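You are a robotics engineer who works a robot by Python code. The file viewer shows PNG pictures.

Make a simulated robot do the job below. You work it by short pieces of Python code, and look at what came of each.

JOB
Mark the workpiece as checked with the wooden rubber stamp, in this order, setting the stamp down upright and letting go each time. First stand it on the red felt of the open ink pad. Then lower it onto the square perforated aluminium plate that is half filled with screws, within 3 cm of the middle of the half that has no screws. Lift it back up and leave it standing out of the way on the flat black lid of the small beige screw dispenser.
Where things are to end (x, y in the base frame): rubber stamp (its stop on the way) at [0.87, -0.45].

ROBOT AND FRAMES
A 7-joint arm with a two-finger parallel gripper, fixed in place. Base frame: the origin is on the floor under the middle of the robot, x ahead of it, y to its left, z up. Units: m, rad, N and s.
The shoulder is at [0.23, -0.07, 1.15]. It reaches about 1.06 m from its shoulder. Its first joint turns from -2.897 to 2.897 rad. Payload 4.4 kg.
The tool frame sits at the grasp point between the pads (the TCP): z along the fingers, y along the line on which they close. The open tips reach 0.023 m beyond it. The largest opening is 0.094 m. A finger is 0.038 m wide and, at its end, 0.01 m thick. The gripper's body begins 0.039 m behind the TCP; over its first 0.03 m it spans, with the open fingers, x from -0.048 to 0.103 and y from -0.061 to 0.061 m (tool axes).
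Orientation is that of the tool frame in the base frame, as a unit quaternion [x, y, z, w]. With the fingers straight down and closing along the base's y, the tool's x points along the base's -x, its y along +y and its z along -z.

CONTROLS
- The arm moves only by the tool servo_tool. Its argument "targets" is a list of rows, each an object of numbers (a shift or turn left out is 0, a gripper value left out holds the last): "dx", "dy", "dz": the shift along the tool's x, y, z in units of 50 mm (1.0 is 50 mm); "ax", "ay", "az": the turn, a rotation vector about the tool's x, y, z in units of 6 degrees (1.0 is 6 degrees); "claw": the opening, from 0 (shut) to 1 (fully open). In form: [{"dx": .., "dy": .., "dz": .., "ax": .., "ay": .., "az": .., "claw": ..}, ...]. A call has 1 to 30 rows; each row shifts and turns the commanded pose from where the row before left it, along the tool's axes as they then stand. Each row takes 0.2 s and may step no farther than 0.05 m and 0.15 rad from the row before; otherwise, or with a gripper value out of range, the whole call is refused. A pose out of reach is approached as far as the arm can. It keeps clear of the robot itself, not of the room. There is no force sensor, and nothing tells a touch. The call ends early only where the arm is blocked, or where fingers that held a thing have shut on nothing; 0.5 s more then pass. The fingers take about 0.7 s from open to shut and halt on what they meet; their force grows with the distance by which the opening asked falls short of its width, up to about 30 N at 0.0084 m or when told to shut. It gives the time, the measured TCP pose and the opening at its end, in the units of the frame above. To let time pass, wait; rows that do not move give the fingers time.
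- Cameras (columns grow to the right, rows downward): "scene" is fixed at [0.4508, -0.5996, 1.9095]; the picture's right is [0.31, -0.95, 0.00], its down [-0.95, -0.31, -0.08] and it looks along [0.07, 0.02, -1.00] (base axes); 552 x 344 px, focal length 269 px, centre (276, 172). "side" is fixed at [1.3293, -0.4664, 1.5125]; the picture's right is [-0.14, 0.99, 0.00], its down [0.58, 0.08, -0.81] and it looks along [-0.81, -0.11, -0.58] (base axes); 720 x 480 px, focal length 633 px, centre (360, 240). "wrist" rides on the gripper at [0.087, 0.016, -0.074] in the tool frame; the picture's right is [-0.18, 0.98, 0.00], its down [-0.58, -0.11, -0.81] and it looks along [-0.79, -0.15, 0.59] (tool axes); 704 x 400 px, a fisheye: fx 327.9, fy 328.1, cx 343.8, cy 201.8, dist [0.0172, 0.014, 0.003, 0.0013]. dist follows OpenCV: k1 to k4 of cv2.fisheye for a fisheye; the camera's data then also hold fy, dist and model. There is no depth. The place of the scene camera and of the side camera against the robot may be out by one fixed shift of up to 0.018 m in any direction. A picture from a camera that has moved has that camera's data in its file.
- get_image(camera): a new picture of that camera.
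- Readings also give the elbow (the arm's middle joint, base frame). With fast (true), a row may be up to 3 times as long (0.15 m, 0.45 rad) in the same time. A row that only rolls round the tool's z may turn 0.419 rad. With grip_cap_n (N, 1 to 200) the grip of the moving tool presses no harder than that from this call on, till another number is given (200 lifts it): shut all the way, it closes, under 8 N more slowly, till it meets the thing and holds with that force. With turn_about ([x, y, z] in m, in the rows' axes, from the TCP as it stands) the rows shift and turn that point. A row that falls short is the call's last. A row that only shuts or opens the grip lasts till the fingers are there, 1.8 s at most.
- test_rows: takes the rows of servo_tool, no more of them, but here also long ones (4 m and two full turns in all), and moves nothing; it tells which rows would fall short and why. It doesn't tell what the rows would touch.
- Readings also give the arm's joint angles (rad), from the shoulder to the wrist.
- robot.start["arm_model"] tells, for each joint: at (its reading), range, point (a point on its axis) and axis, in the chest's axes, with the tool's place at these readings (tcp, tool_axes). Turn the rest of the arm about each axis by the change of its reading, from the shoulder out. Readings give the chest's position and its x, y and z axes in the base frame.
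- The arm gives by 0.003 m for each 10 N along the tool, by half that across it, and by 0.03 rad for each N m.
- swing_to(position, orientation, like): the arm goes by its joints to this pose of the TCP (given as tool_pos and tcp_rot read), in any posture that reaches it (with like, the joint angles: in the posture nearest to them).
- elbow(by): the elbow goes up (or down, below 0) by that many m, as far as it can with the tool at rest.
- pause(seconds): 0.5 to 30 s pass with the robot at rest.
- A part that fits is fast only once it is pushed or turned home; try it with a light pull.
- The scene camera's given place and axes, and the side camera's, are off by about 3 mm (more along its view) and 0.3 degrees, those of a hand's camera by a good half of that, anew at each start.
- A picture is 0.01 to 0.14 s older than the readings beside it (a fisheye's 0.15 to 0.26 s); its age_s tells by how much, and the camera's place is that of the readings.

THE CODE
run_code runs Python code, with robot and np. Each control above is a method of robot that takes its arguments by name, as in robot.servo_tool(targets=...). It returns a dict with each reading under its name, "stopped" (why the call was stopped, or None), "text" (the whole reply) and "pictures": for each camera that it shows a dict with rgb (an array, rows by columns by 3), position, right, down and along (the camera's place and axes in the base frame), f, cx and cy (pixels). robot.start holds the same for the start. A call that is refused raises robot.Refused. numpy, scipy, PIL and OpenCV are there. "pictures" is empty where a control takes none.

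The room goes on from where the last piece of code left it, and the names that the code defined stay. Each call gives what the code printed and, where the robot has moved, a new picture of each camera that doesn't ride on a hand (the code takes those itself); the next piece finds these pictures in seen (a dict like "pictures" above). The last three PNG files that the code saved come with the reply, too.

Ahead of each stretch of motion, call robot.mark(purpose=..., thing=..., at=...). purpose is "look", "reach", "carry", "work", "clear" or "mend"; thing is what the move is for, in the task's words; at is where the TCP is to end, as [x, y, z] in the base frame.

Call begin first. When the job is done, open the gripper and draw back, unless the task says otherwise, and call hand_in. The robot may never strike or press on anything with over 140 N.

Request:
begin()

```text
The code runs in /workdir/runs/start0.
t: 0.0
tool_pos: [0.5859, -0.2456, 1.1791]
tcp_rot: [0.0, 1.0, 0.0, 0.0]
gripper_width: 0.0941
joint angles: [0.461, 0.056, 0.002, 2.281, 0.0, 0.805, -0.459]
elbow: [0.2912, -0.0999, 1.6099]
chest position: [0.2311, -0.0009, 1.15]
chest axes: [[1.0, 0.0002, -0.0011], [-0.0002, 1.0, 0.0005], [0.0011, -0.0005, 1.0]]
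at 0 s; pictures: scene, side
```

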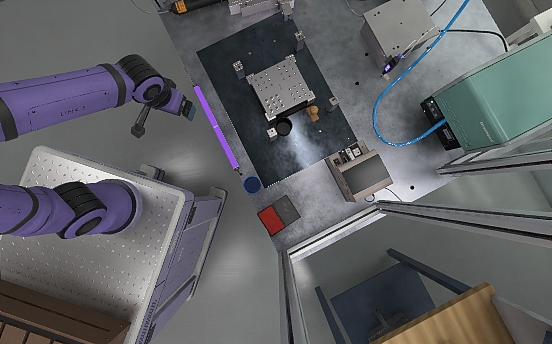

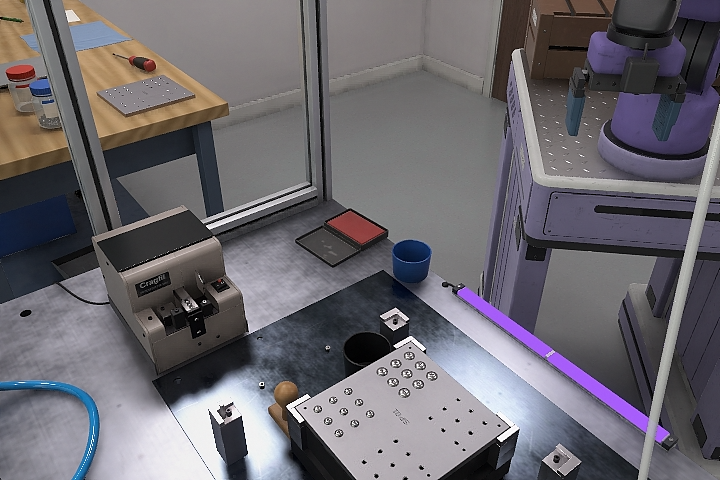

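```python
from PIL import Image
import cv2
print(robot.start.keys())
for k,v in robot.start.items():
    if k not in('pictures',): print(k,v)
P=robot.start['pictures']
for k,p in P.items(): print(k,{a:b for a,b in p.items() if a!='rgb'})
w=robot.get_image(camera='wrist')
print(w['text'])
W0=w['pictures']['wrist']; print({a:b for a,b in W0.items() if a!='rgb'})
def crop(p,box,s,name):
    im=Image.fromarray(p['rgb']).crop(box); im=im.resize((im.width*s,im.height*s),Image.BICUBIC); im.save(name)
crop(P['scene'],(220,30,420,250),5,'a.png')
crop(P['side'],(200,280,560,480),4,'b.png')
Image.fromarray(W0['rgb']).save('c.png')
```

```text
dict_keys(['stopped', 'text', 't', 'tool_pos', 'tcp_rot', 'gripper_width', 'joint angles', 'elbow', 'chest position', 'chest axes', 'pictures', 'arm_model'])
stopped None
text t: 0.0
tool_pos: [0.5859, -0.2456, 1.1791]
tcp_rot: [0.0, 1.0, 0.0, 0.0]
gripper_width: 0.0941
joint angles: [0.461, 0.056, 0.002, 2.281, 0.0, 0.805, -0.459]
elbow: [0.2912, -0.0999, 1.6099]
chest position: [0.2311, -0.0009, 1.15]
chest axes: [[1.0, 0.0002, -0.0011], [-0.0002, 1.0, 0.0005], [0.0011, -0.0005, 1.0]]
t 0.0
tool_pos [0.5859, -0.2456, 1.1791]
tcp_rot [0.0, 1.0, 0.0, 0.0]
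gripper_width 0.0941
joint angles [0.461, 0.056, 0.002, 2.281, 0.0, 0.805, -0.459]
elbow [0.2912, -0.0999, 1.6099]
chest position [0.2311, -0.0009, 1.15]
chest axes [[1.0, 0.0002, -0.0011], [-0.0002, 1.0, 0.0005], [0.0011, -0.0005, 1.0]]
arm_model {'at': [0.46112, 0.05637, 0.00192, 2.28149, -0.00017, 0.80372, -0.4592], 'range': [[-2.86234, 2.86234], [-1.46608, 2.05949], [-2.56563, 2.56563], [0.03491, 2.56563], [-2.86234, 2.86234], [-2.00713, 2.00713], [-3.00197, 3.00197]], 'point': [[-0.0011, -0.0695, -0.1594], [-0.0012, -0.0695, 0.0006], [0.0057, -0.0729, 0.1403], [0.0593, -0.0995, 0.464], [0.1708, -0.1546, 0.4024], [0.3525, -0.2444, 0.2074], [0.3526, -0.2444, 0.1374]], 'axis': [[0.0011, -0.0005, -1.0], [0.4449, 0.8956, 0.0001], [0.0494, -0.0246, 0.9985], [0.4432, 0.8964, 0.0002], [0.6462, -0.3193, -0.6932], [0.4431, 0.8965, 0.0], [0.001, -0.0005, -1.0]], 'slides': [False, False, False, False, False, False, False], 'tcp': [0.3527, -0.2445, 0.0304], 'tool_axes': [[-1.0, -0.0002, -0.001], [-0.0002, 1.0, -0.0005], [0.001, -0.0005, -1.0]]}
scene {'position': array([ 0.4508, -0.5996,  1.9095]), 'right': array([ 0.3065, -0.9519,  0.    ]), 'down': array([-0.9491, -0.3056, -0.0757]), 'along': array([ 0.072 ,  0.0232, -0.9971]), 'f': 269.0, 'cx': 276.0, 'cy': 172.0, 'age_s': 0.055}
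wrist {'position': array([ 0.4984, -0.2294,  1.2531]), 'right': array([1.832e-01, 9.831e-01, 6.000e-04]), 'down': array([ 0.5826, -0.1091,  0.8054]), 'along': array([ 0.7918, -0.1472, -0.5927]), 'f': 327.9, 'cx': 343.8, 'cy': 201.8, 'fy': 328.1, 'dist': array([0.0172, 0.014 , 0.003 , 0.0013]), 'model': 'fisheye', 'age_s': 0.214}
side {'position': array([ 1.3293, -0.4664,  1.5125]), 'right': array([-0.1352,  0.9908,  0.    ]), 'down': array([ 0.5766,  0.0787, -0.8132]), 'along': array([-0.8057, -0.11  , -0.582 ]), 'f': 632.9, 'cx': 360.0, 'cy': 240.0, 'age_s': 0.066}
taken
{'position': array([ 0.4984, -0.2294,  1.2531]), 'right': array([1.832e-01, 9.831e-01, 6.000e-04]), 'down': array([ 0.5826, -0.1091,  0.8054]), 'along': array([ 0.7918, -0.1472, -0.5927]), 'f': 327.9, 'cx': 343.8, 'cy': 201.8, 'fy': 328.1, 'dist': array([0.0172, 0.014 , 0.003 , 0.0013]), 'model': 'fisheye', 'age_s': 0.214}
at 0 s; pictures: a.png, b.png, c.png
```

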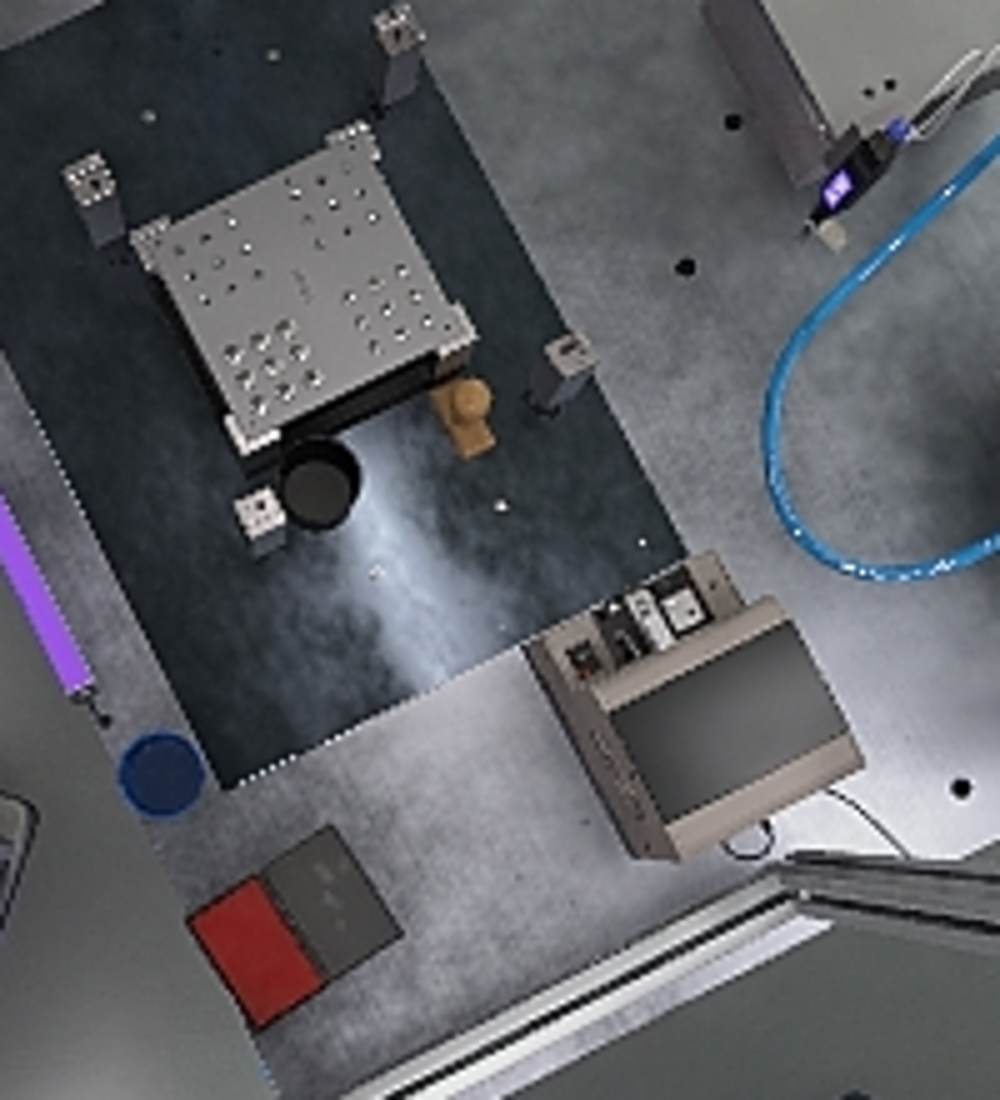

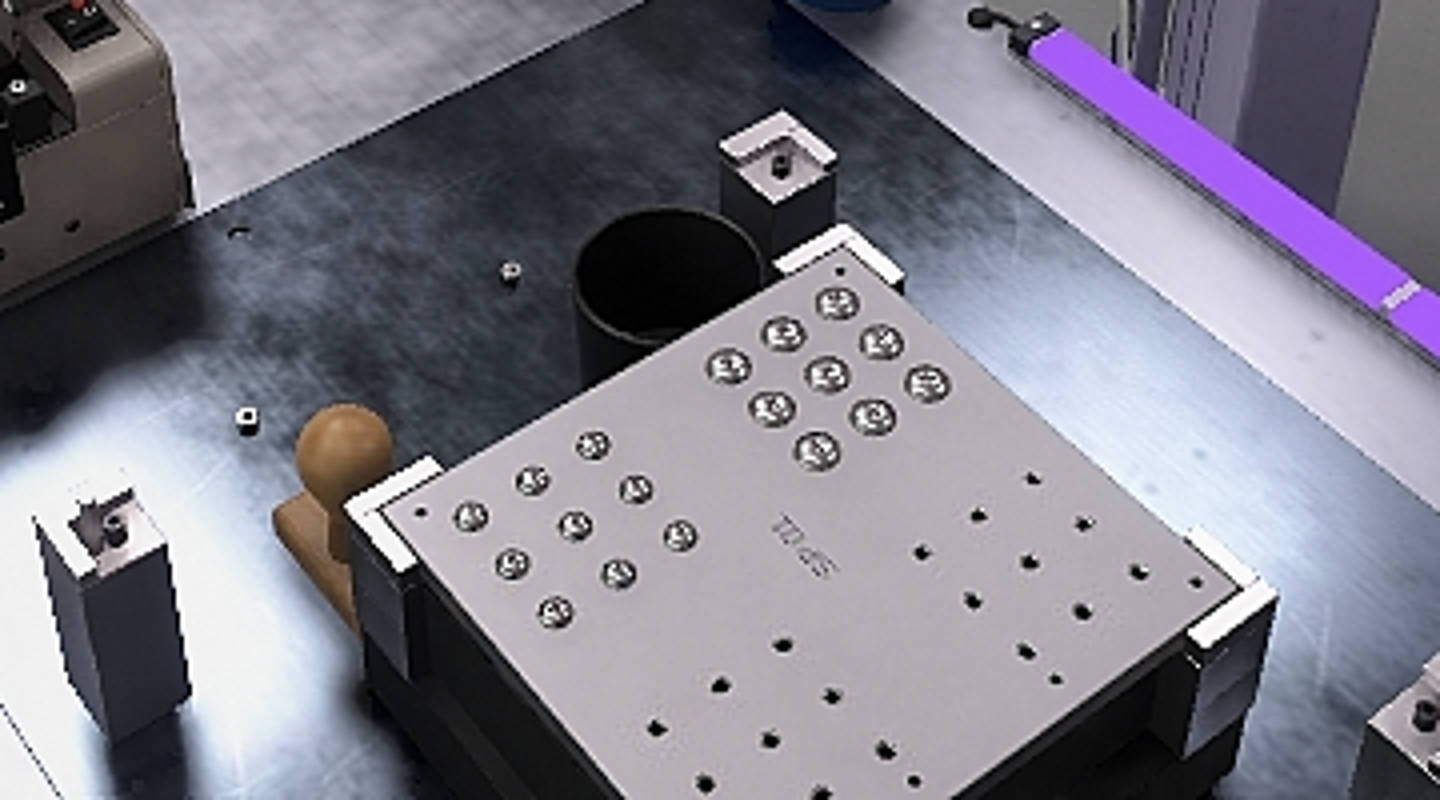

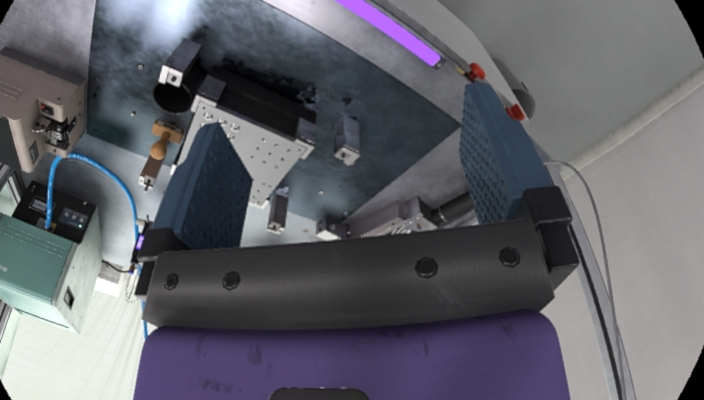

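```python
crop(P['side'],(70,180,260,380),5,'a.png')
crop(P['side'],(280,190,440,300),8,'b.png')
crop(W0,(110,50,330,230),6,'c.png')
def ray(p,uv):
    u,v=uv
    if p.get('model')=='fisheye':
        K=np.array([[p['f'],0,p['cx']],[0,p['fy'],p['cy']],[0,0,1]])
        xd=(u-p['cx'])/p['f']; yd=(v-p['cy'])/p['fy']; td=np.hypot(xd,yd); th=td;k=p['dist']
        for i in range(30): th=td/(1+k[0]*th**2+k[1]*th**4+k[2]*th**6+k[3]*th**8)
        c=np.array([np.sin(th)*xd/td,np.sin(th)*yd/td,np.cos(th)])
    else: c=np.array([(u-p['cx'])/p['f'],(v-p['cy'])/p['f'],1])
    d=c[0]*np.array(p['right'])+c[1]*np.array(p['down'])+c[2]*np.array(p['along'])
    return np.array(p['position']),d/np.linalg.norm(d)
def proj(p,X):
    d=np.array(X)-p['position']; c=np.array([d@p['right'],d@p['down'],d@p['along']])
    if p.get('model')=='fisheye':
        r=np.hypot(c[0],c[1]); th=np.arctan2(r,c[2]);k=p['dist']; td=th*(1+k[0]*th**2+k[1]*th**4+k[2]*th**6+k[3]*th**8)
        return np.array([p['cx']+p['f']*td*c[0]/r,p['cy']+p['fy']*td*c[1]/r])
    return np.array([p['cx']+p['f']*c[0]/c[2],p['cy']+p['f']*c[1]/c[2]])
def tri(*obs):
    A=np.zeros((3,3));b=np.zeros(3);R=[ray(*o) for o in obs]
    for o,d in R:
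        M=np.eye(3)-np.outer(d,d);A+=M;b+=M@o
    X=np.linalg.solve(A,b)
    return X.round(4),[round(float(np.linalg.norm(np.cross(X-o,d))),4) for o,d in R]
def onz(p,uv,z):
    o,d=ray(p,uv);return (o+d*(z-o[2])/d[2]).round(4)
S=P['scene'];D=P['side']
sc=lambda x,y:(S,(220+x/5,30+y/5)); sd=lambda x,y:(D,(200+x/4,280+y/4))
print('knob',tri(sc(471,399),sd(344,450)), tri(sc(471,399),sd(344,450),(W0,(158,152))))
print('screw',tri(sc(259,406),sd(836,302)))
print('screw',tri(sc(287,328),sd(817,451)))
print('screw',tri(sc(428,322),sd(470,516)))
print('hole',tri(sc(205,300),sd(1033,478)))
print('post',tri(sc(571,352),sd(113,527)))
```

```text
knob (array([ 0.8015, -0.6387,  0.8812]), [0.0044, 0.0044]) (array([ 0.8019, -0.636 ,  0.8717]), [0.0082, 0.0068, 0.0092])
screw (array([ 0.7391, -0.486 ,  0.9054]), [0.0039, 0.0039])
screw (array([ 0.8034, -0.4874,  0.9062]), [0.0041, 0.0041])
screw (array([ 0.841 , -0.5888,  0.9047]), [0.0041, 0.0041])
hole (array([ 0.8052, -0.4212,  0.9063]), [0.0038, 0.0038])
post (array([ 0.8539, -0.6986,  0.8976]), [0.0061, 0.0061])
at 0 s; pictures: a.png, b.png, c.png
```

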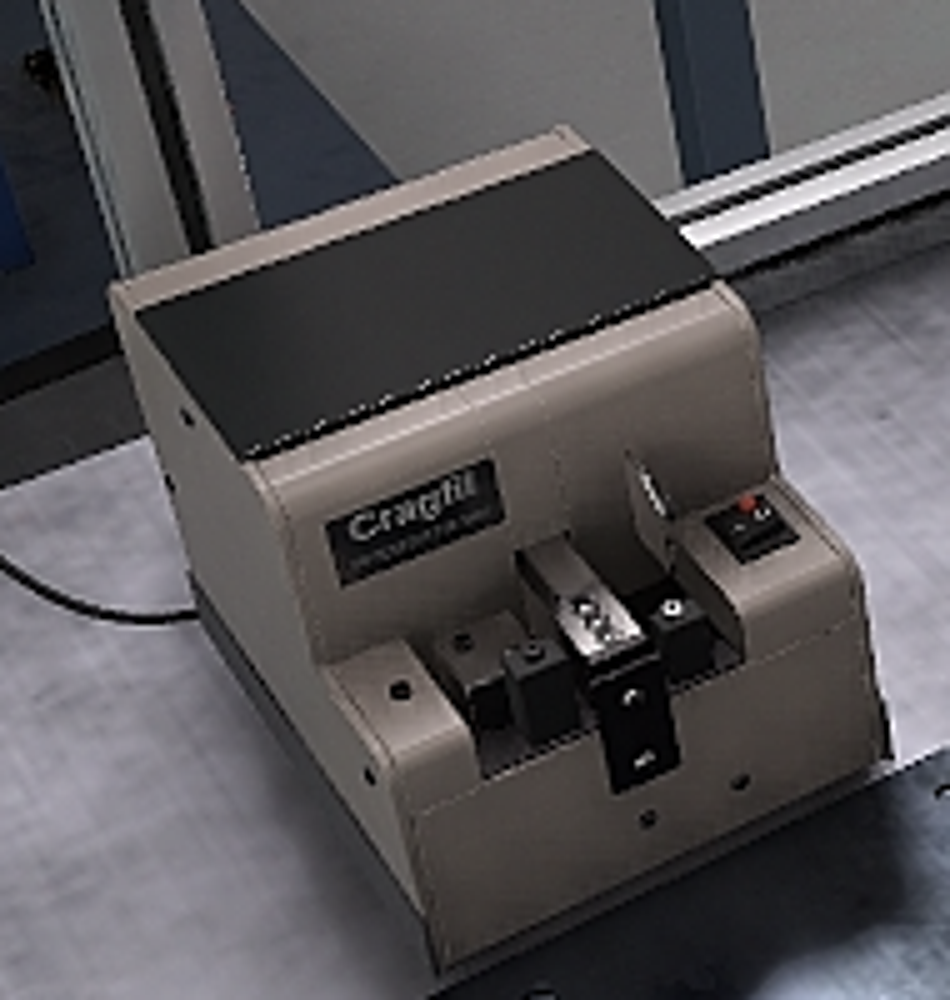

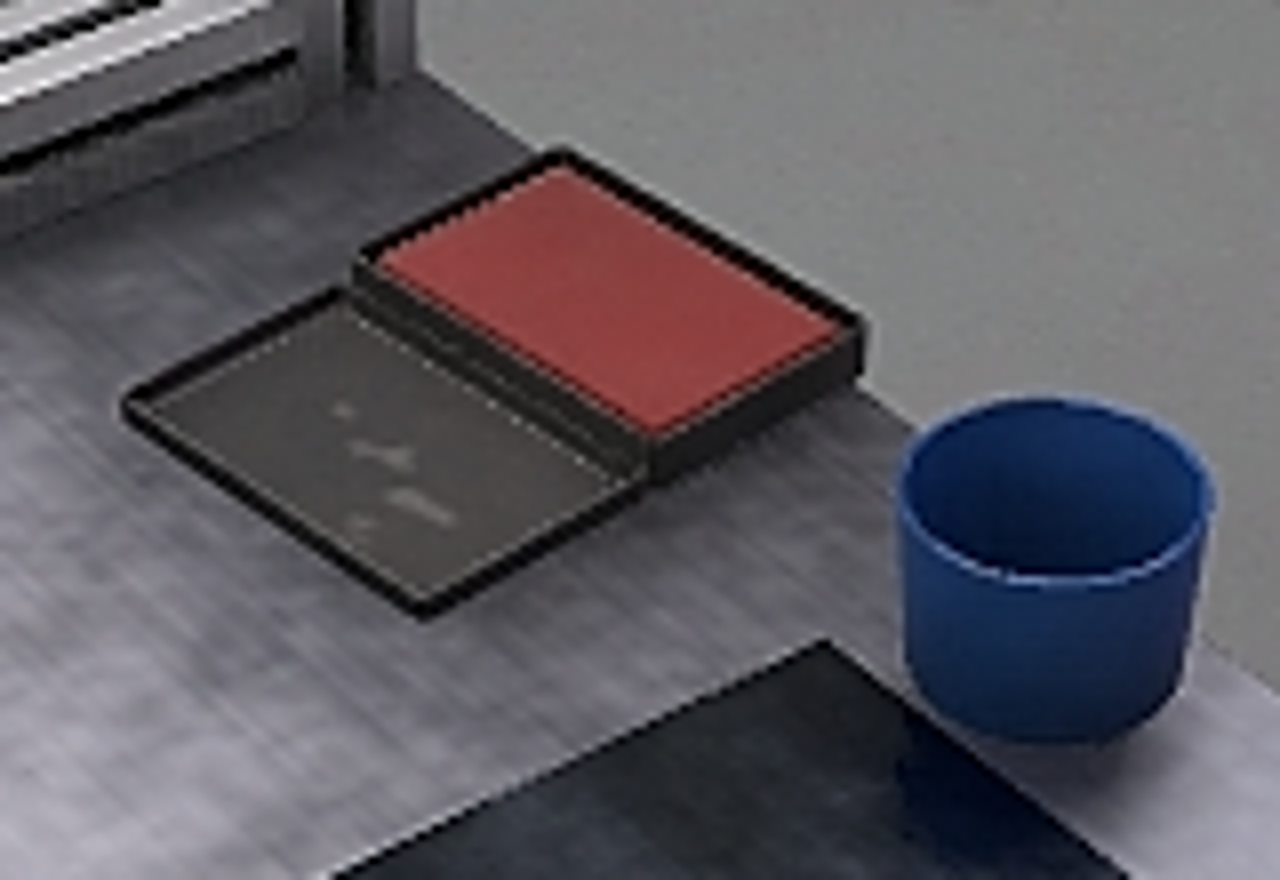

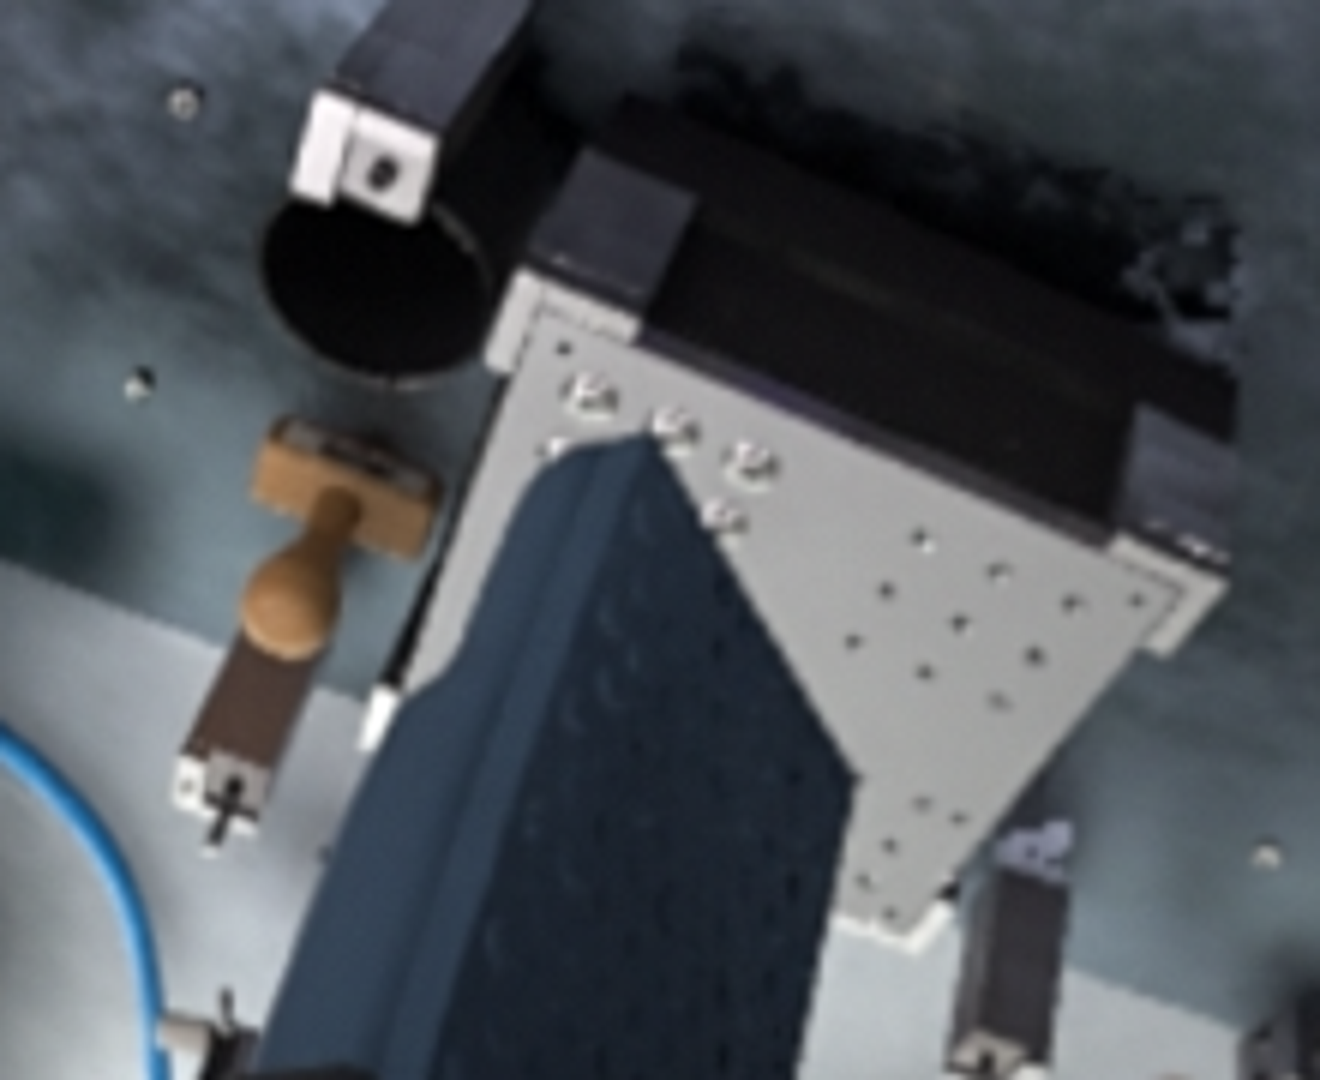

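```python
from scipy.optimize import least_squares
from scipy.spatial.transform import Rotation as Rot
s_=lambda x,y:(220+x/5,30+y/5); d_=lambda x,y:(200+x/4,280+y/4); w_=lambda x,y:(110+x/6-.5,50+y/6-.5)
da=lambda x,y:(70+x/5,180+y/5); db=lambda x,y:(280+x/8,190+y/8)
OBS={
'knob':dict(S=s_(471,399),D=d_(344,450),W0=w_(290,609)),
'scr1':dict(S=s_(259,406),D=d_(836,302),W0=w_(592,394)),
'scr3':dict(S=s_(233,353),D=d_(927,383),W0=w_(750,463)),
'post1':dict(S=s_(262,507),D=d_(781,163),W0=w_(383,173)),
'nut1':dict(S=s_(376,572),D=d_(511,271),W0=w_(184,102)),
'nut2':dict(S=s_(501,506),D=d_(247,416),W0=w_(138,387)),
'h11':dict(S=s_(205,300),D=d_(1033,478),W0=w_(922,539)),
'h12':dict(S=s_(191,276),D=d_(1085,523),W0=w_(1000,572)),
'h13':dict(S=s_(179,250),D=d_(1139,572),W0=w_(1073,603)),
'h21':dict(S=s_(231,288),D=d_(978,515),W0=w_(886,590)),
'h22':dict(S=s_(218,263),D=d_(1030,562),W0=w_(960,623)),
'h23':dict(S=s_(205,238),D=d_(1082,611),W0=w_(1036,656)),
'h31':dict(S=s_(258,274),D=d_(922,552),W0=w_(852,641)),
'h32':dict(S=s_(245,248),D=d_(973,600),W0=w_(924,671)),
'h33':dict(S=s_(231,221),D=d_(1026,651),W0=w_(999,700)),
'c1':dict(D=d_(840,271),W0=w_(564,348)),
'c2':dict(D=d_(1196,582),W0=w_(1136,599)),
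'scrB':dict(S=s_(428,322),D=d_(470,516)),
'brk':dict(S=s_(478,338),D=d_(346,505)),
'brk2':dict(S=s_(438,355),D=d_(432,456)),
'lid1':dict(S=s_(610,712),D=da(722,275)),
'lid2':dict(S=s_(790,620),D=da(243,455)),
'lid3':dict(S=s_(850,730),D=da(133,311)),
'lid4':dict(S=s_(665,825),D=da(594,150)),
'f1':dict(S=s_(190,921),D=db(845,328)),
'f2':dict(S=s_(256,879),D=db(652,432)),
'f3':dict(S=s_(324,982),D=db(375,264)),
'f4':dict(S=s_(258,1026),D=db(563,164)),
'mat':dict(S=s_(226,790),D=db(826,641)),
}
CAM={'S':S,'D':D,'W0':W0}
TOOLR={'W0':Rot.from_quat(robot.start['tcp_rot']).as_matrix()}
def adj(p,t,r):
    q=dict(p);R=Rot.from_rotvec(r).as_matrix()
    q['position']=p['position']+t
    for k in('right','down','along'): q[k]=R@p[k]
    return q
def cams(x):
    C={'S':adj(S,x[0:3]+x[3:6],x[6:9]),'D':adj(D,x[0:3]+x[9:12],x[12:15])}
    for k in CAM:
        if k[0]=='W': C[k]=adj(CAM[k],TOOLR[k]@x[15:18],TOOLR[k]@x[18:21])
    return C
KNOWN={}
def BA(ind=.004):
    names=list(OBS)
    X0=np.array([tri(*[(CAM[c],uv) for c,uv in OBS[n].items()])[0] for n in names])
    sig=np.array([.01]*3+[ind]*3+[.005]*3+[ind]*3+[.005]*3+[.0018]*3+[.003]*3)
    def res(x):
        C=cams(x);r=list(x[:21]/sig)
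        for i,n in enumerate(names):
            X=x[21+3*i:24+3*i]
            for c,uv in OBS[n].items(): r+=list((proj(C[c],X)-uv)/.5)
            if n in KNOWN: r+=list((X-KNOWN[n])/.002)
        return np.array(r)
    o=least_squares(res,np.r_[np.zeros(21),X0.ravel()],loss='soft_l1',x_scale=.01)
    cov=np.linalg.inv(o.jac.T@o.jac);sd_=np.sqrt(np.diag(cov))
    C=cams(o.x);print(o.cost,o.x[:21].round(4))
    PT={}
    for i,n in enumerate(names):
        X=o.x[21+3*i:24+3*i];PT[n]=X
        print(n,X.round(4),sd_[21+3*i:24+3*i].round(4),{c:round(float(np.linalg.norm(proj(C[c],X)-uv)),1) for c,uv in OBS[n].items()})
    return C,PT,o.x[:21]
C,PT,XC=BA()
crop(P['side'],(550,30,720,160),7,'a.png')
crop(P['scene'],(110,50,220,150),10,'b.png')
crop(P['scene'],(290,85,345,135),18,'c.png')
```

```text
7.328041422470274 [ 0.0038  0.0063 -0.0135 -0.0009  0.0025 -0.0013  0.0016  0.0029  0.0029
  0.0016 -0.0013 -0.0001 -0.0013 -0.0014 -0.0001  0.0001 -0.0002 -0.0003
 -0.0003 -0.0003  0.0002]
knob [ 0.8038 -0.6312  0.863 ] [0.0035 0.0041 0.0042] {'S': 0.2, 'D': 0.0, 'W0': 0.1}
scr1 [ 0.7403 -0.4778  0.8865] [0.0031 0.0031 0.004 ] {'S': 0.1, 'D': 0.2, 'W0': 0.3}
scr3 [ 0.7718 -0.4467  0.8867] [0.0033 0.0029 0.004 ] {'S': 0.4, 'D': 0.0, 'W0': 0.1}
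post1 [ 0.6688 -0.5025  0.8799] [0.0027 0.0032 0.0041] {'S': 0.5, 'D': 0.1, 'W0': 0.2}
nut1 [ 0.6614 -0.6039  0.8052] [0.0028 0.0039 0.0049] {'S': 0.2, 'D': 0.1, 'W0': 0.2}
nut2 [ 0.7453 -0.6843  0.8057] [0.0033 0.0045 0.0048] {'S': 0.1, 'D': 0.0, 'W0': 0.0}
h11 [ 0.8062 -0.4127  0.8869] [0.0034 0.0027 0.0039] {'S': 0.1, 'D': 0.0, 'W0': 0.1}
h12 [ 0.8216 -0.3968  0.887 ] [0.0035 0.0027 0.0039] {'S': 0.2, 'D': 0.2, 'W0': 0.2}
h13 [ 0.8372 -0.3813  0.8865] [0.0036 0.0026 0.0039] {'S': 0.1, 'D': 0.0, 'W0': 0.1}
h21 [ 0.822  -0.4291  0.8861] [0.0035 0.0028 0.0039] {'S': 0.1, 'D': 0.1, 'W0': 0.1}
h22 [ 0.8378 -0.4134  0.8865] [0.0036 0.0027 0.0039] {'S': 0.1, 'D': 0.1, 'W0': 0.2}
h23 [ 0.8538 -0.3979  0.8868] [0.0037 0.0027 0.0039] {'S': 0.2, 'D': 0.2, 'W0': 0.3}
h31 [ 0.8382 -0.4454  0.8863] [0.0036 0.0029 0.0039] {'S': 0.1, 'D': 0.2, 'W0': 0.3}
h32 [ 0.8538 -0.4298  0.8865] [0.0037 0.0028 0.0039] {'S': 0.3, 'D': 0.2, 'W0': 0.4}
h33 [ 0.8696 -0.4139  0.8863] [0.0038 0.0028 0.0039] {'S': 0.7, 'D': 0.1, 'W0': 0.2}
c1 [ 0.7255 -0.4778  0.8863] [0.003 0.003 0.004] {'D': 0.1, 'W0': 0.1}
c2 [ 0.8389 -0.3647  0.8867] [0.0037 0.0025 0.0039] {'D': 0.1, 'W0': 0.1}
scrB [ 0.8429 -0.5813  0.886 ] [0.0039 0.0037 0.0043] {'S': 0.0, 'D': 0.0}
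brk [ 0.8429 -0.62    0.8847] [0.0039 0.004  0.0043] {'S': 0.4, 'D': 0.1}
brk2 [ 0.8211 -0.5975  0.8853] [0.0038 0.0038 0.0042] {'S': 0.3, 'D': 0.1}
lid1 [ 0.5892 -0.7865  0.9472] [0.0034 0.005  0.004 ] {'S': 0.7, 'D': 0.2}
lid2 [ 0.6919 -0.8911  0.9475] [0.0038 0.0057 0.0039] {'S': 0.0, 'D': 0.0}
lid3 [ 0.6304 -0.9543  0.947 ] [0.0037 0.0062 0.0041] {'S': 0.2, 'D': 0.1}
lid4 [ 0.5261 -0.8498  0.9462] [0.0034 0.0055 0.0042] {'S': 0.2, 'D': 0.1}
f1 [ 0.3456 -0.5479  0.8086] [0.0038 0.0038 0.0059] {'S': 0.1, 'D': 0.0}
f2 [ 0.3938 -0.5878  0.8087] [0.0036 0.004  0.0057] {'S': 0.1, 'D': 0.1}
f3 [ 0.3328 -0.6642  0.8079] [0.004  0.0046 0.006 ] {'S': 0.0, 'D': 0.0}
f4 [ 0.2837 -0.6251  0.8087] [0.0042 0.0043 0.0062] {'S': 0.0, 'D': 0.0}
mat [ 0.4539 -0.541   0.7991] [0.0034 0.0036 0.0056] {'S': 0.2, 'D': 0.1}
at 0 s; pictures: a.png, b.png, c.png
```

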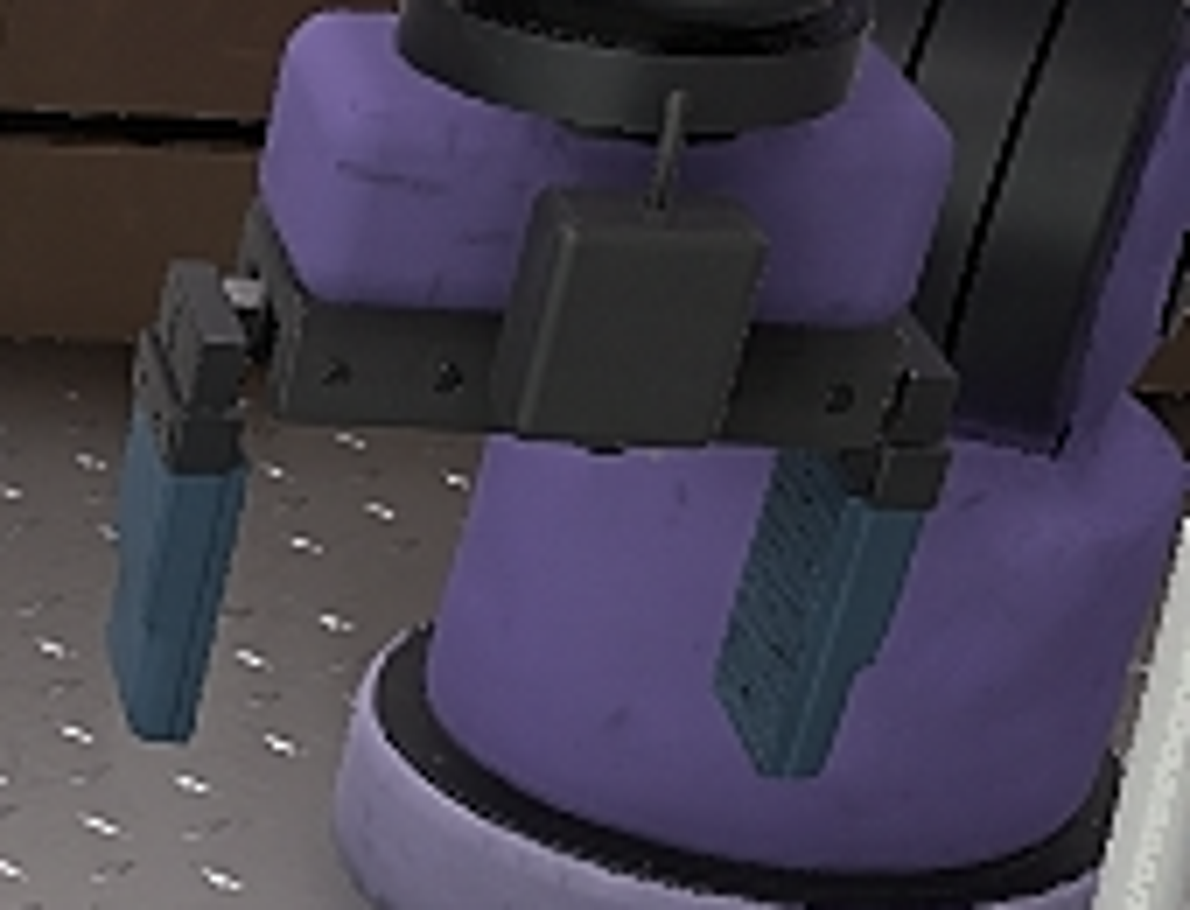

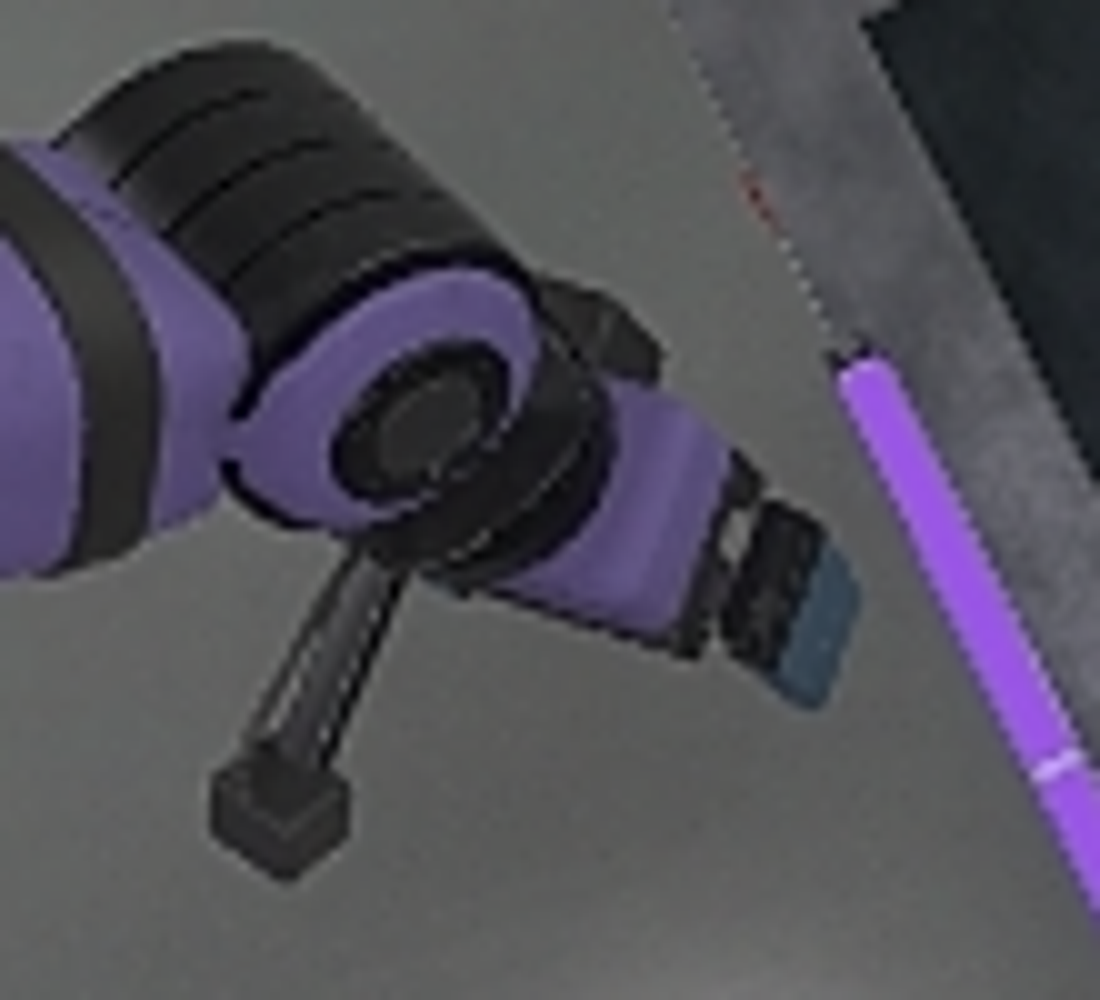

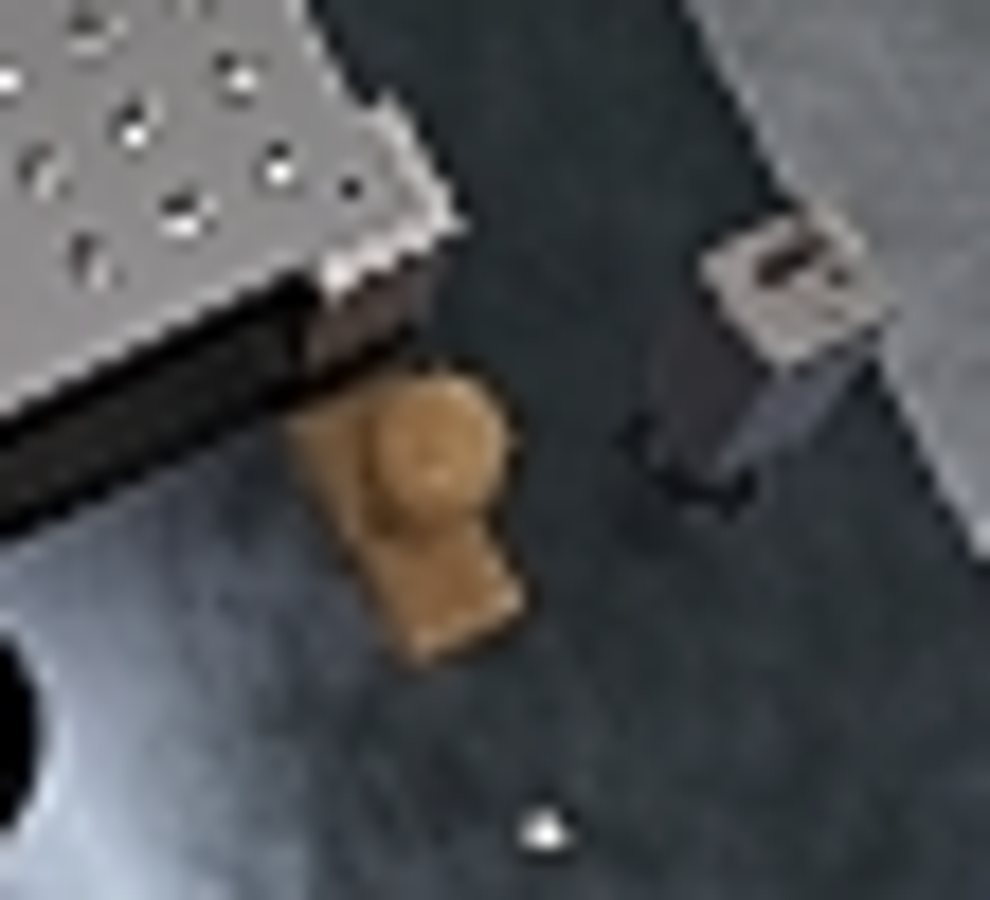

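```python
for uv in [(285,425),(415,665),(527,607)]: print('S',onz(C['S'],(290+uv[0]/18,85+uv[1]/18),.818))
for uv in [(252,492),(415,558),(440,503),(272,440)]: print('W',onz(C['W0'],w_(*uv),.818))
print(tri((C['S'],(290+527/18,85+607/18)),(C['W0'],w_(252,492)),(C['D'],d_(272,513))))
print(tri((C['S'],(290+415/18,85+665/18)),(C['W0'],w_(272,440))))
print('post2',tri((C['S'],s_(571,352)),(C['W0'],w_(234,790)),(C['D'],d_(113,527))))
n=np.array([.7071,.7071,0])
for uv in [db(420,70),db(345,100),db(0,245),(60,280)]:
    X=onz(C['D'],uv,.797);print('wall',X,X@n)
print(proj(C['S'],W0['position']))
for y in (-.047,.047):
  for x in(-.012,.012): print((proj(C['D'],np.array(robot.start['tool_pos'])+[x,y,-.023])-[550,30])*7)
crop(P['scene'],(0,0,552,344),3,'a.png');crop(P['side'],(0,0,720,480),2,'b.png');crop(W0,(0,0,704,400),2,'c.png')
```

```text
S [ 0.8127 -0.5995  0.818 ]
S [ 0.769  -0.6441  0.818 ]
S [ 0.7895 -0.6642  0.818 ]
W [ 0.7886 -0.6584  0.818 ]
W [ 0.8305 -0.6168  0.818 ]
W [ 0.8114 -0.5948  0.818 ]
W [ 0.7717 -0.6378  0.818 ]
(array([ 0.7917, -0.6636,  0.8125]), [0.001, 0.0005, 0.0009])
(array([ 0.773 , -0.6436,  0.812 ]), [0.0023, 0.0023])
post2 (array([ 0.8575, -0.6908,  0.8796]), [0.0026, 0.002, 0.0015])
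wall [ 0.2265 -0.6717  0.797 ] -0.31480091999999993
wall [ 0.2435 -0.6885  0.797 ] -0.3146595
wall [ 0.3212 -0.7612  0.797 ] -0.311124
wall [ 0.5544 -1.0989  0.797 ] -0.38501595
[140.5337403  127.98171335]
[180.59306774 644.45100134]
[199.73277034 703.19925908]
[727.54654815 674.73031547]
[760.77970651 735.04446063]
at 0 s; pictures: a.png, b.png, c.png
```

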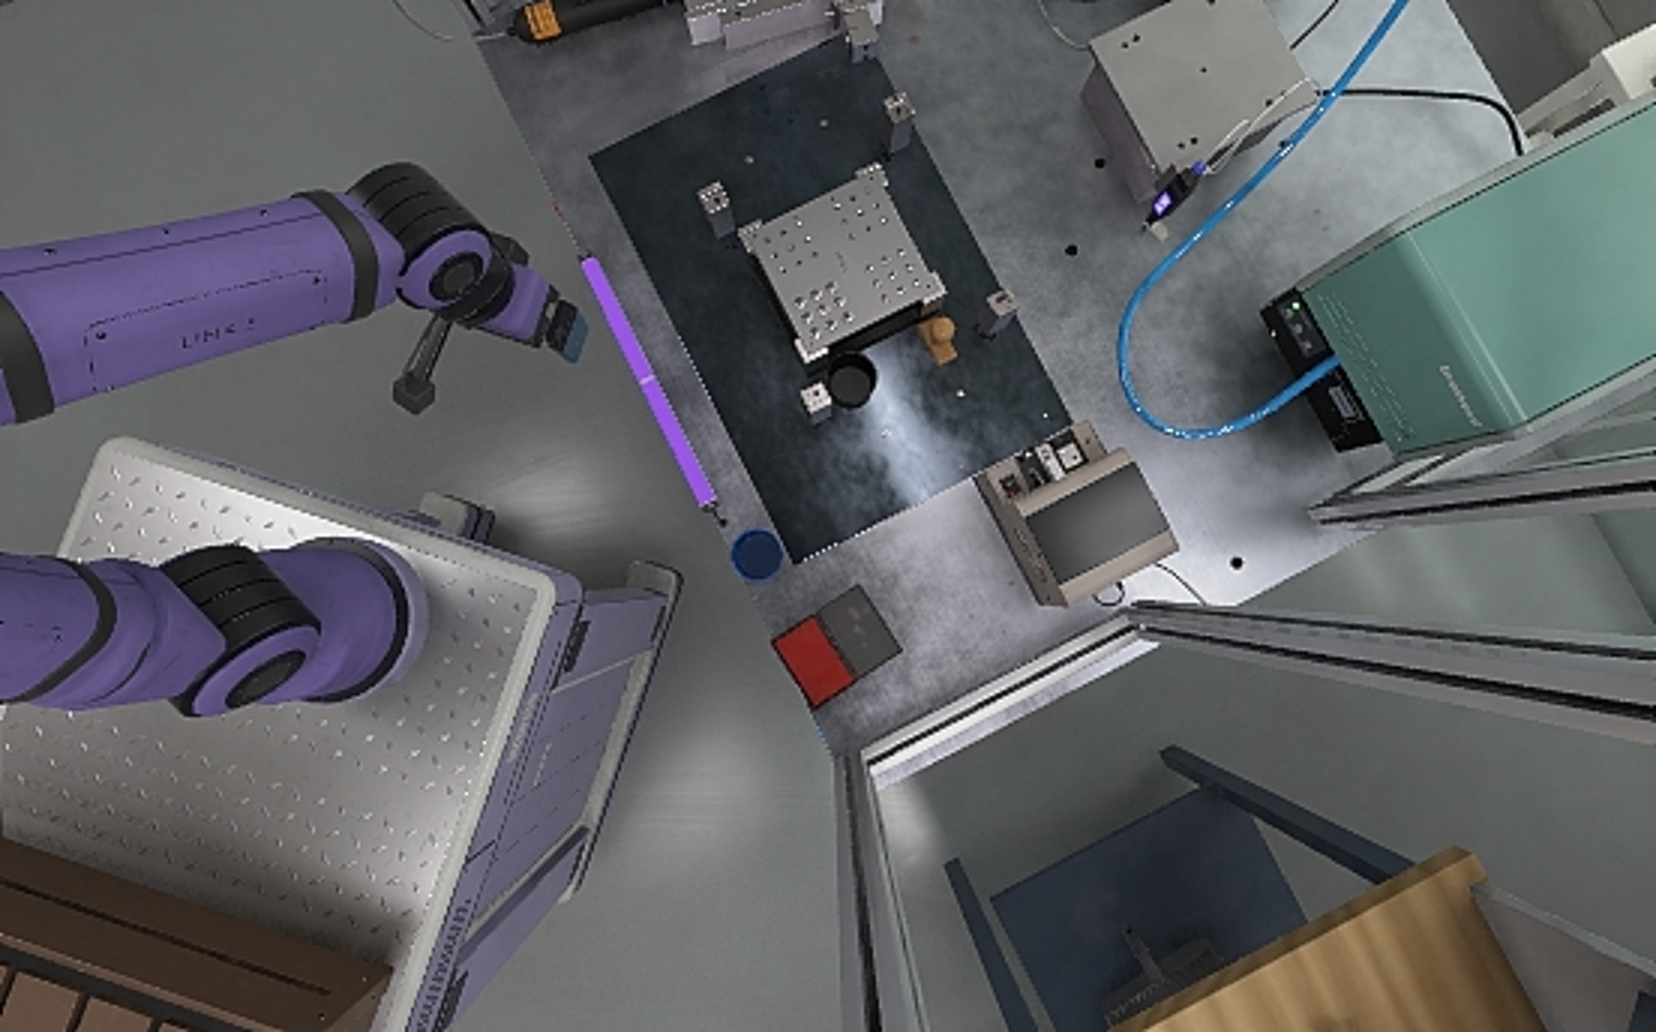

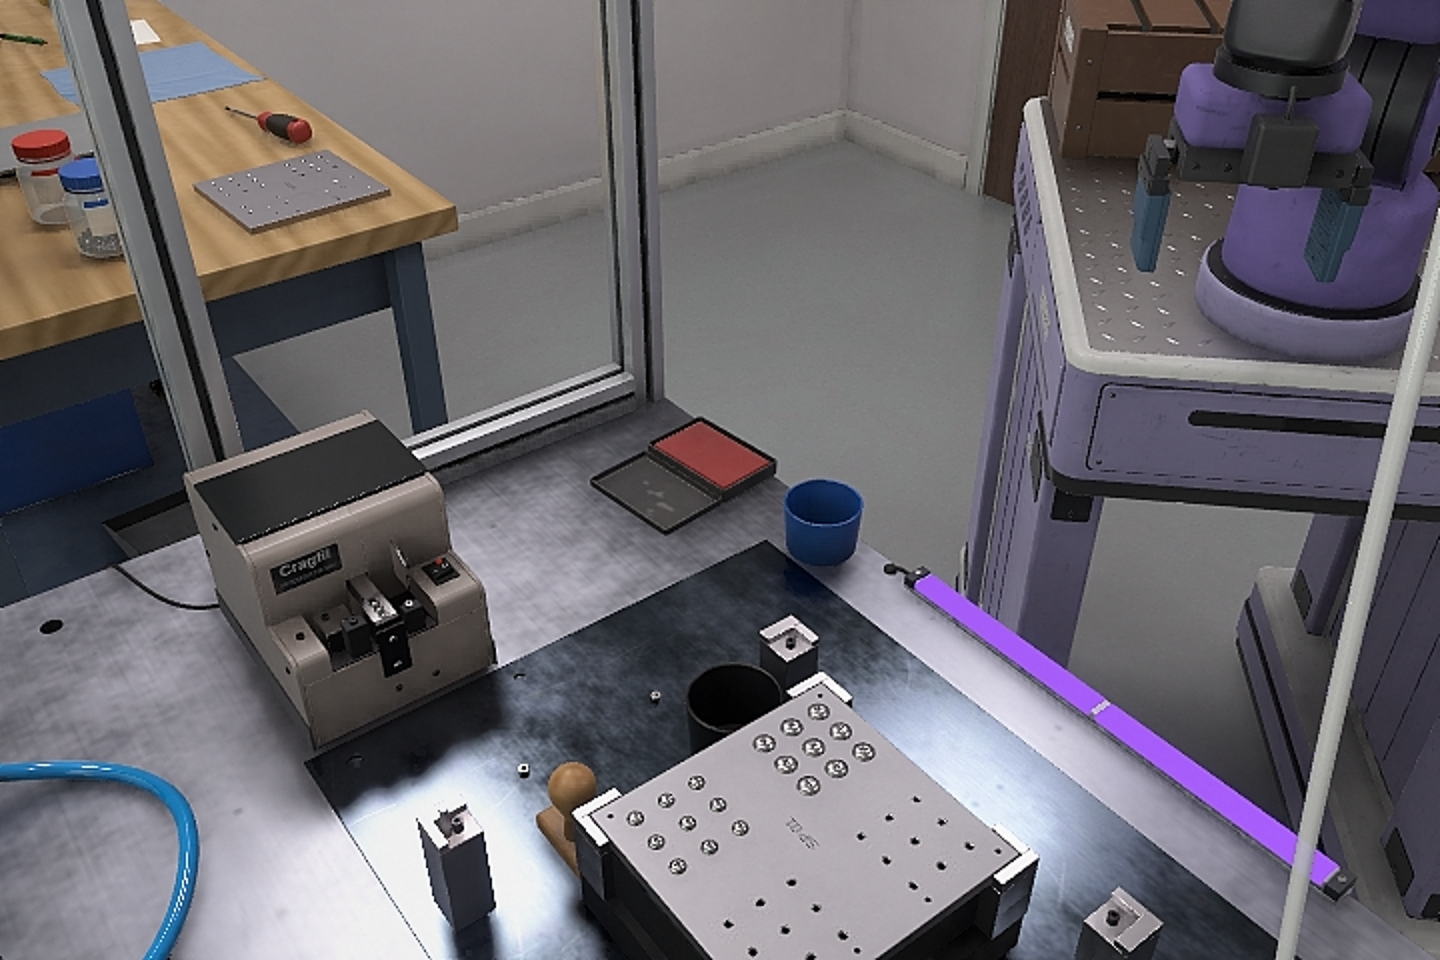

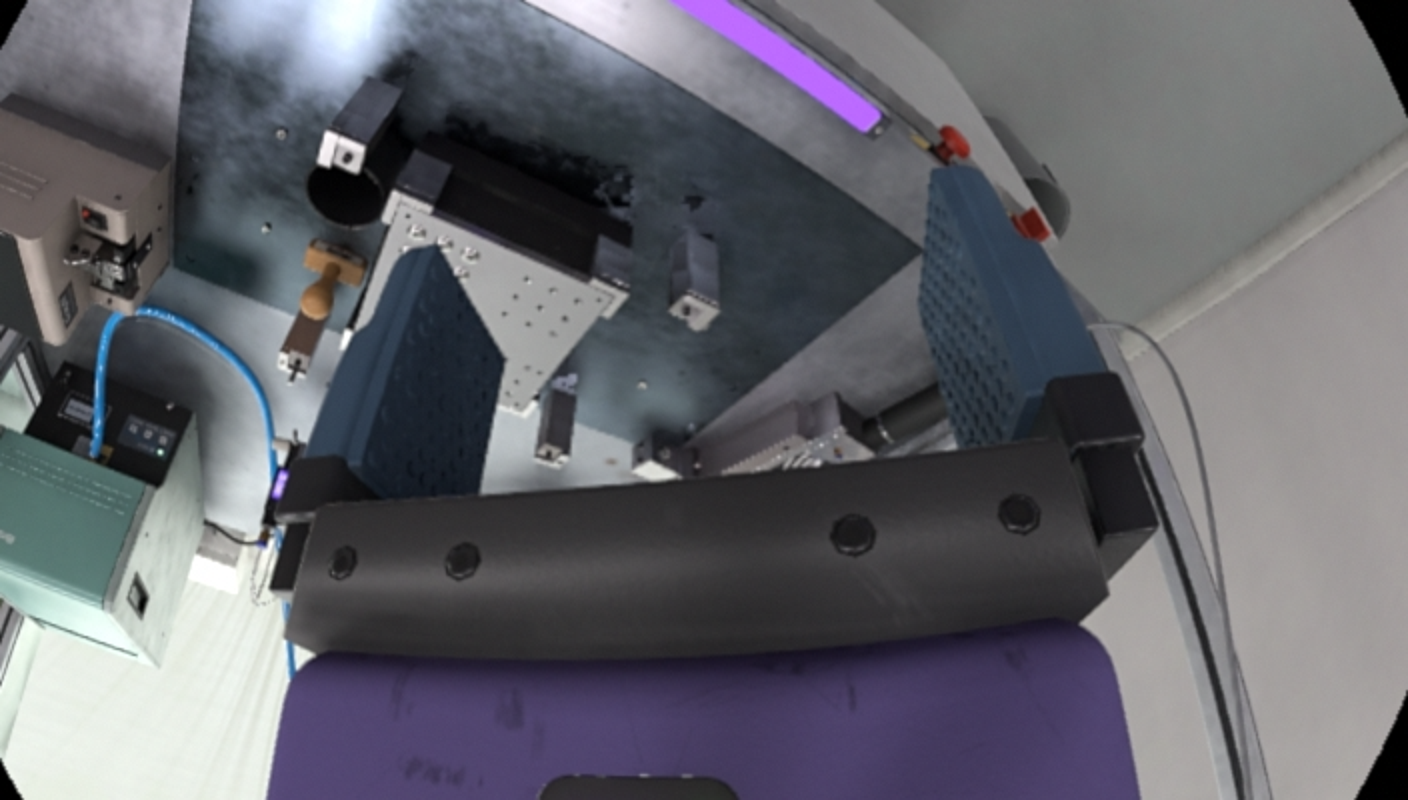

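```python
R0=Rot.from_quat([0,1,0,0])
def RY(psi): return Rot.from_euler('z',psi,degrees=True)*R0
ST=dict(robot.start)
def bez(pts,N=400):
    t=np.linspace(0,1,N)[:,None];Q=[np.tile(np.array(p,float),(N,1)) for p in pts]
    while len(Q)>1: Q=[(1-t)*a+t*b for a,b in zip(Q,Q[1:])]
    return Q[0]
def prof(n,a=.25,b=.3):
    t=(np.arange(n)+.5)/n; v=np.minimum(1,np.minimum(t/a,(1-t)/b)); return np.cumsum(v)/v.sum()
def mkrows(path,Ra,Rb,n,claw=None,a=.25,b=.3,rs=(0,1)):
    L=np.r_[0,np.cumsum(np.linalg.norm(np.diff(path,axis=0),axis=1))]
    rv=(Ra.inv()*Rb).as_rotvec();p=path[0];R=Ra;rows=[]
    for s in prof(n,a,b):
        q=np.array([np.interp(s*L[-1],L,path[:,i]) for i in range(3)])
        Rn=Ra*Rot.from_rotvec(rv*np.clip((s-rs[0])/(rs[1]-rs[0]),0,1))
        d=R.inv().apply(q-p)/.05; r=np.degrees((R.inv()*Rn).as_rotvec())/6
        row=dict(zip(('dx','dy','dz','ax','ay','az'),map(float,np.r_[d,r])))
        if claw is not None: row['claw']=float(claw)
        rows.append(row);p=q;R=Rn
    print('len',L[-1].round(3),'max step',max(np.linalg.norm([r['dx'],r['dy'],r['dz']]) for r in rows)*.05,'max turn',np.radians(6*max(np.linalg.norm([r['ax'],r['ay'],r['az']]) for r in rows)))
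    return rows
def cur(): return np.array(ST['tool_pos']),Rot.from_quat(ST['tcp_rot'])
def go(rows,**k):
    global ST
    ST=robot.servo_tool(targets=rows,**k);print(ST['text'],ST['stopped']);return ST
p,R=cur()
pre=np.array([.8035,-.6312,.935])
rows=mkrows(bez([p,[.78,-.59,1.10],[pre[0],pre[1],1.02],pre]),R,RY(-135),21,claw=.64,a=.2,b=.25)
print(robot.test_rows(targets=rows)['text'])
# later stations
def longrows(sts):
    p,R=cur();o=[]
    for q,psi in sts:
        Rn=RY(psi);o.append(dict(zip(('dx','dy','dz','ax','ay','az'),map(float,np.r_[R.inv().apply(np.array(q)-p)/.05,np.degrees((R.inv()*Rn).as_rotvec())/6]))));p=np.array(q);R=Rn
    return o
print(robot.test_rows(targets=longrows([(pre,-135),([.8035,-.631,.866],-135),([.8,-.64,.99],-135),([.339,-.606,.95],-130),([.339,-.606,.875],-130),([.339,-.606,1],-130),([.87,-.45,1],-135),([.87,-.45,.95],-135),([.87,-.45,1.05],-135),([.609,-.87,1.07],-135),([.609,-.87,1.01],-135)]))['text'])
```

```text
len 0.542 max step 0.03327915593946568 max turn 0.14467860904689875
every row is in reach
would fall short: row 10 (row 10: the arm is stretched; short by 0.006 m and 0.0 rad; another posture of the arm reaches the last pose)
at 0 s; pictures: scene, side
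```

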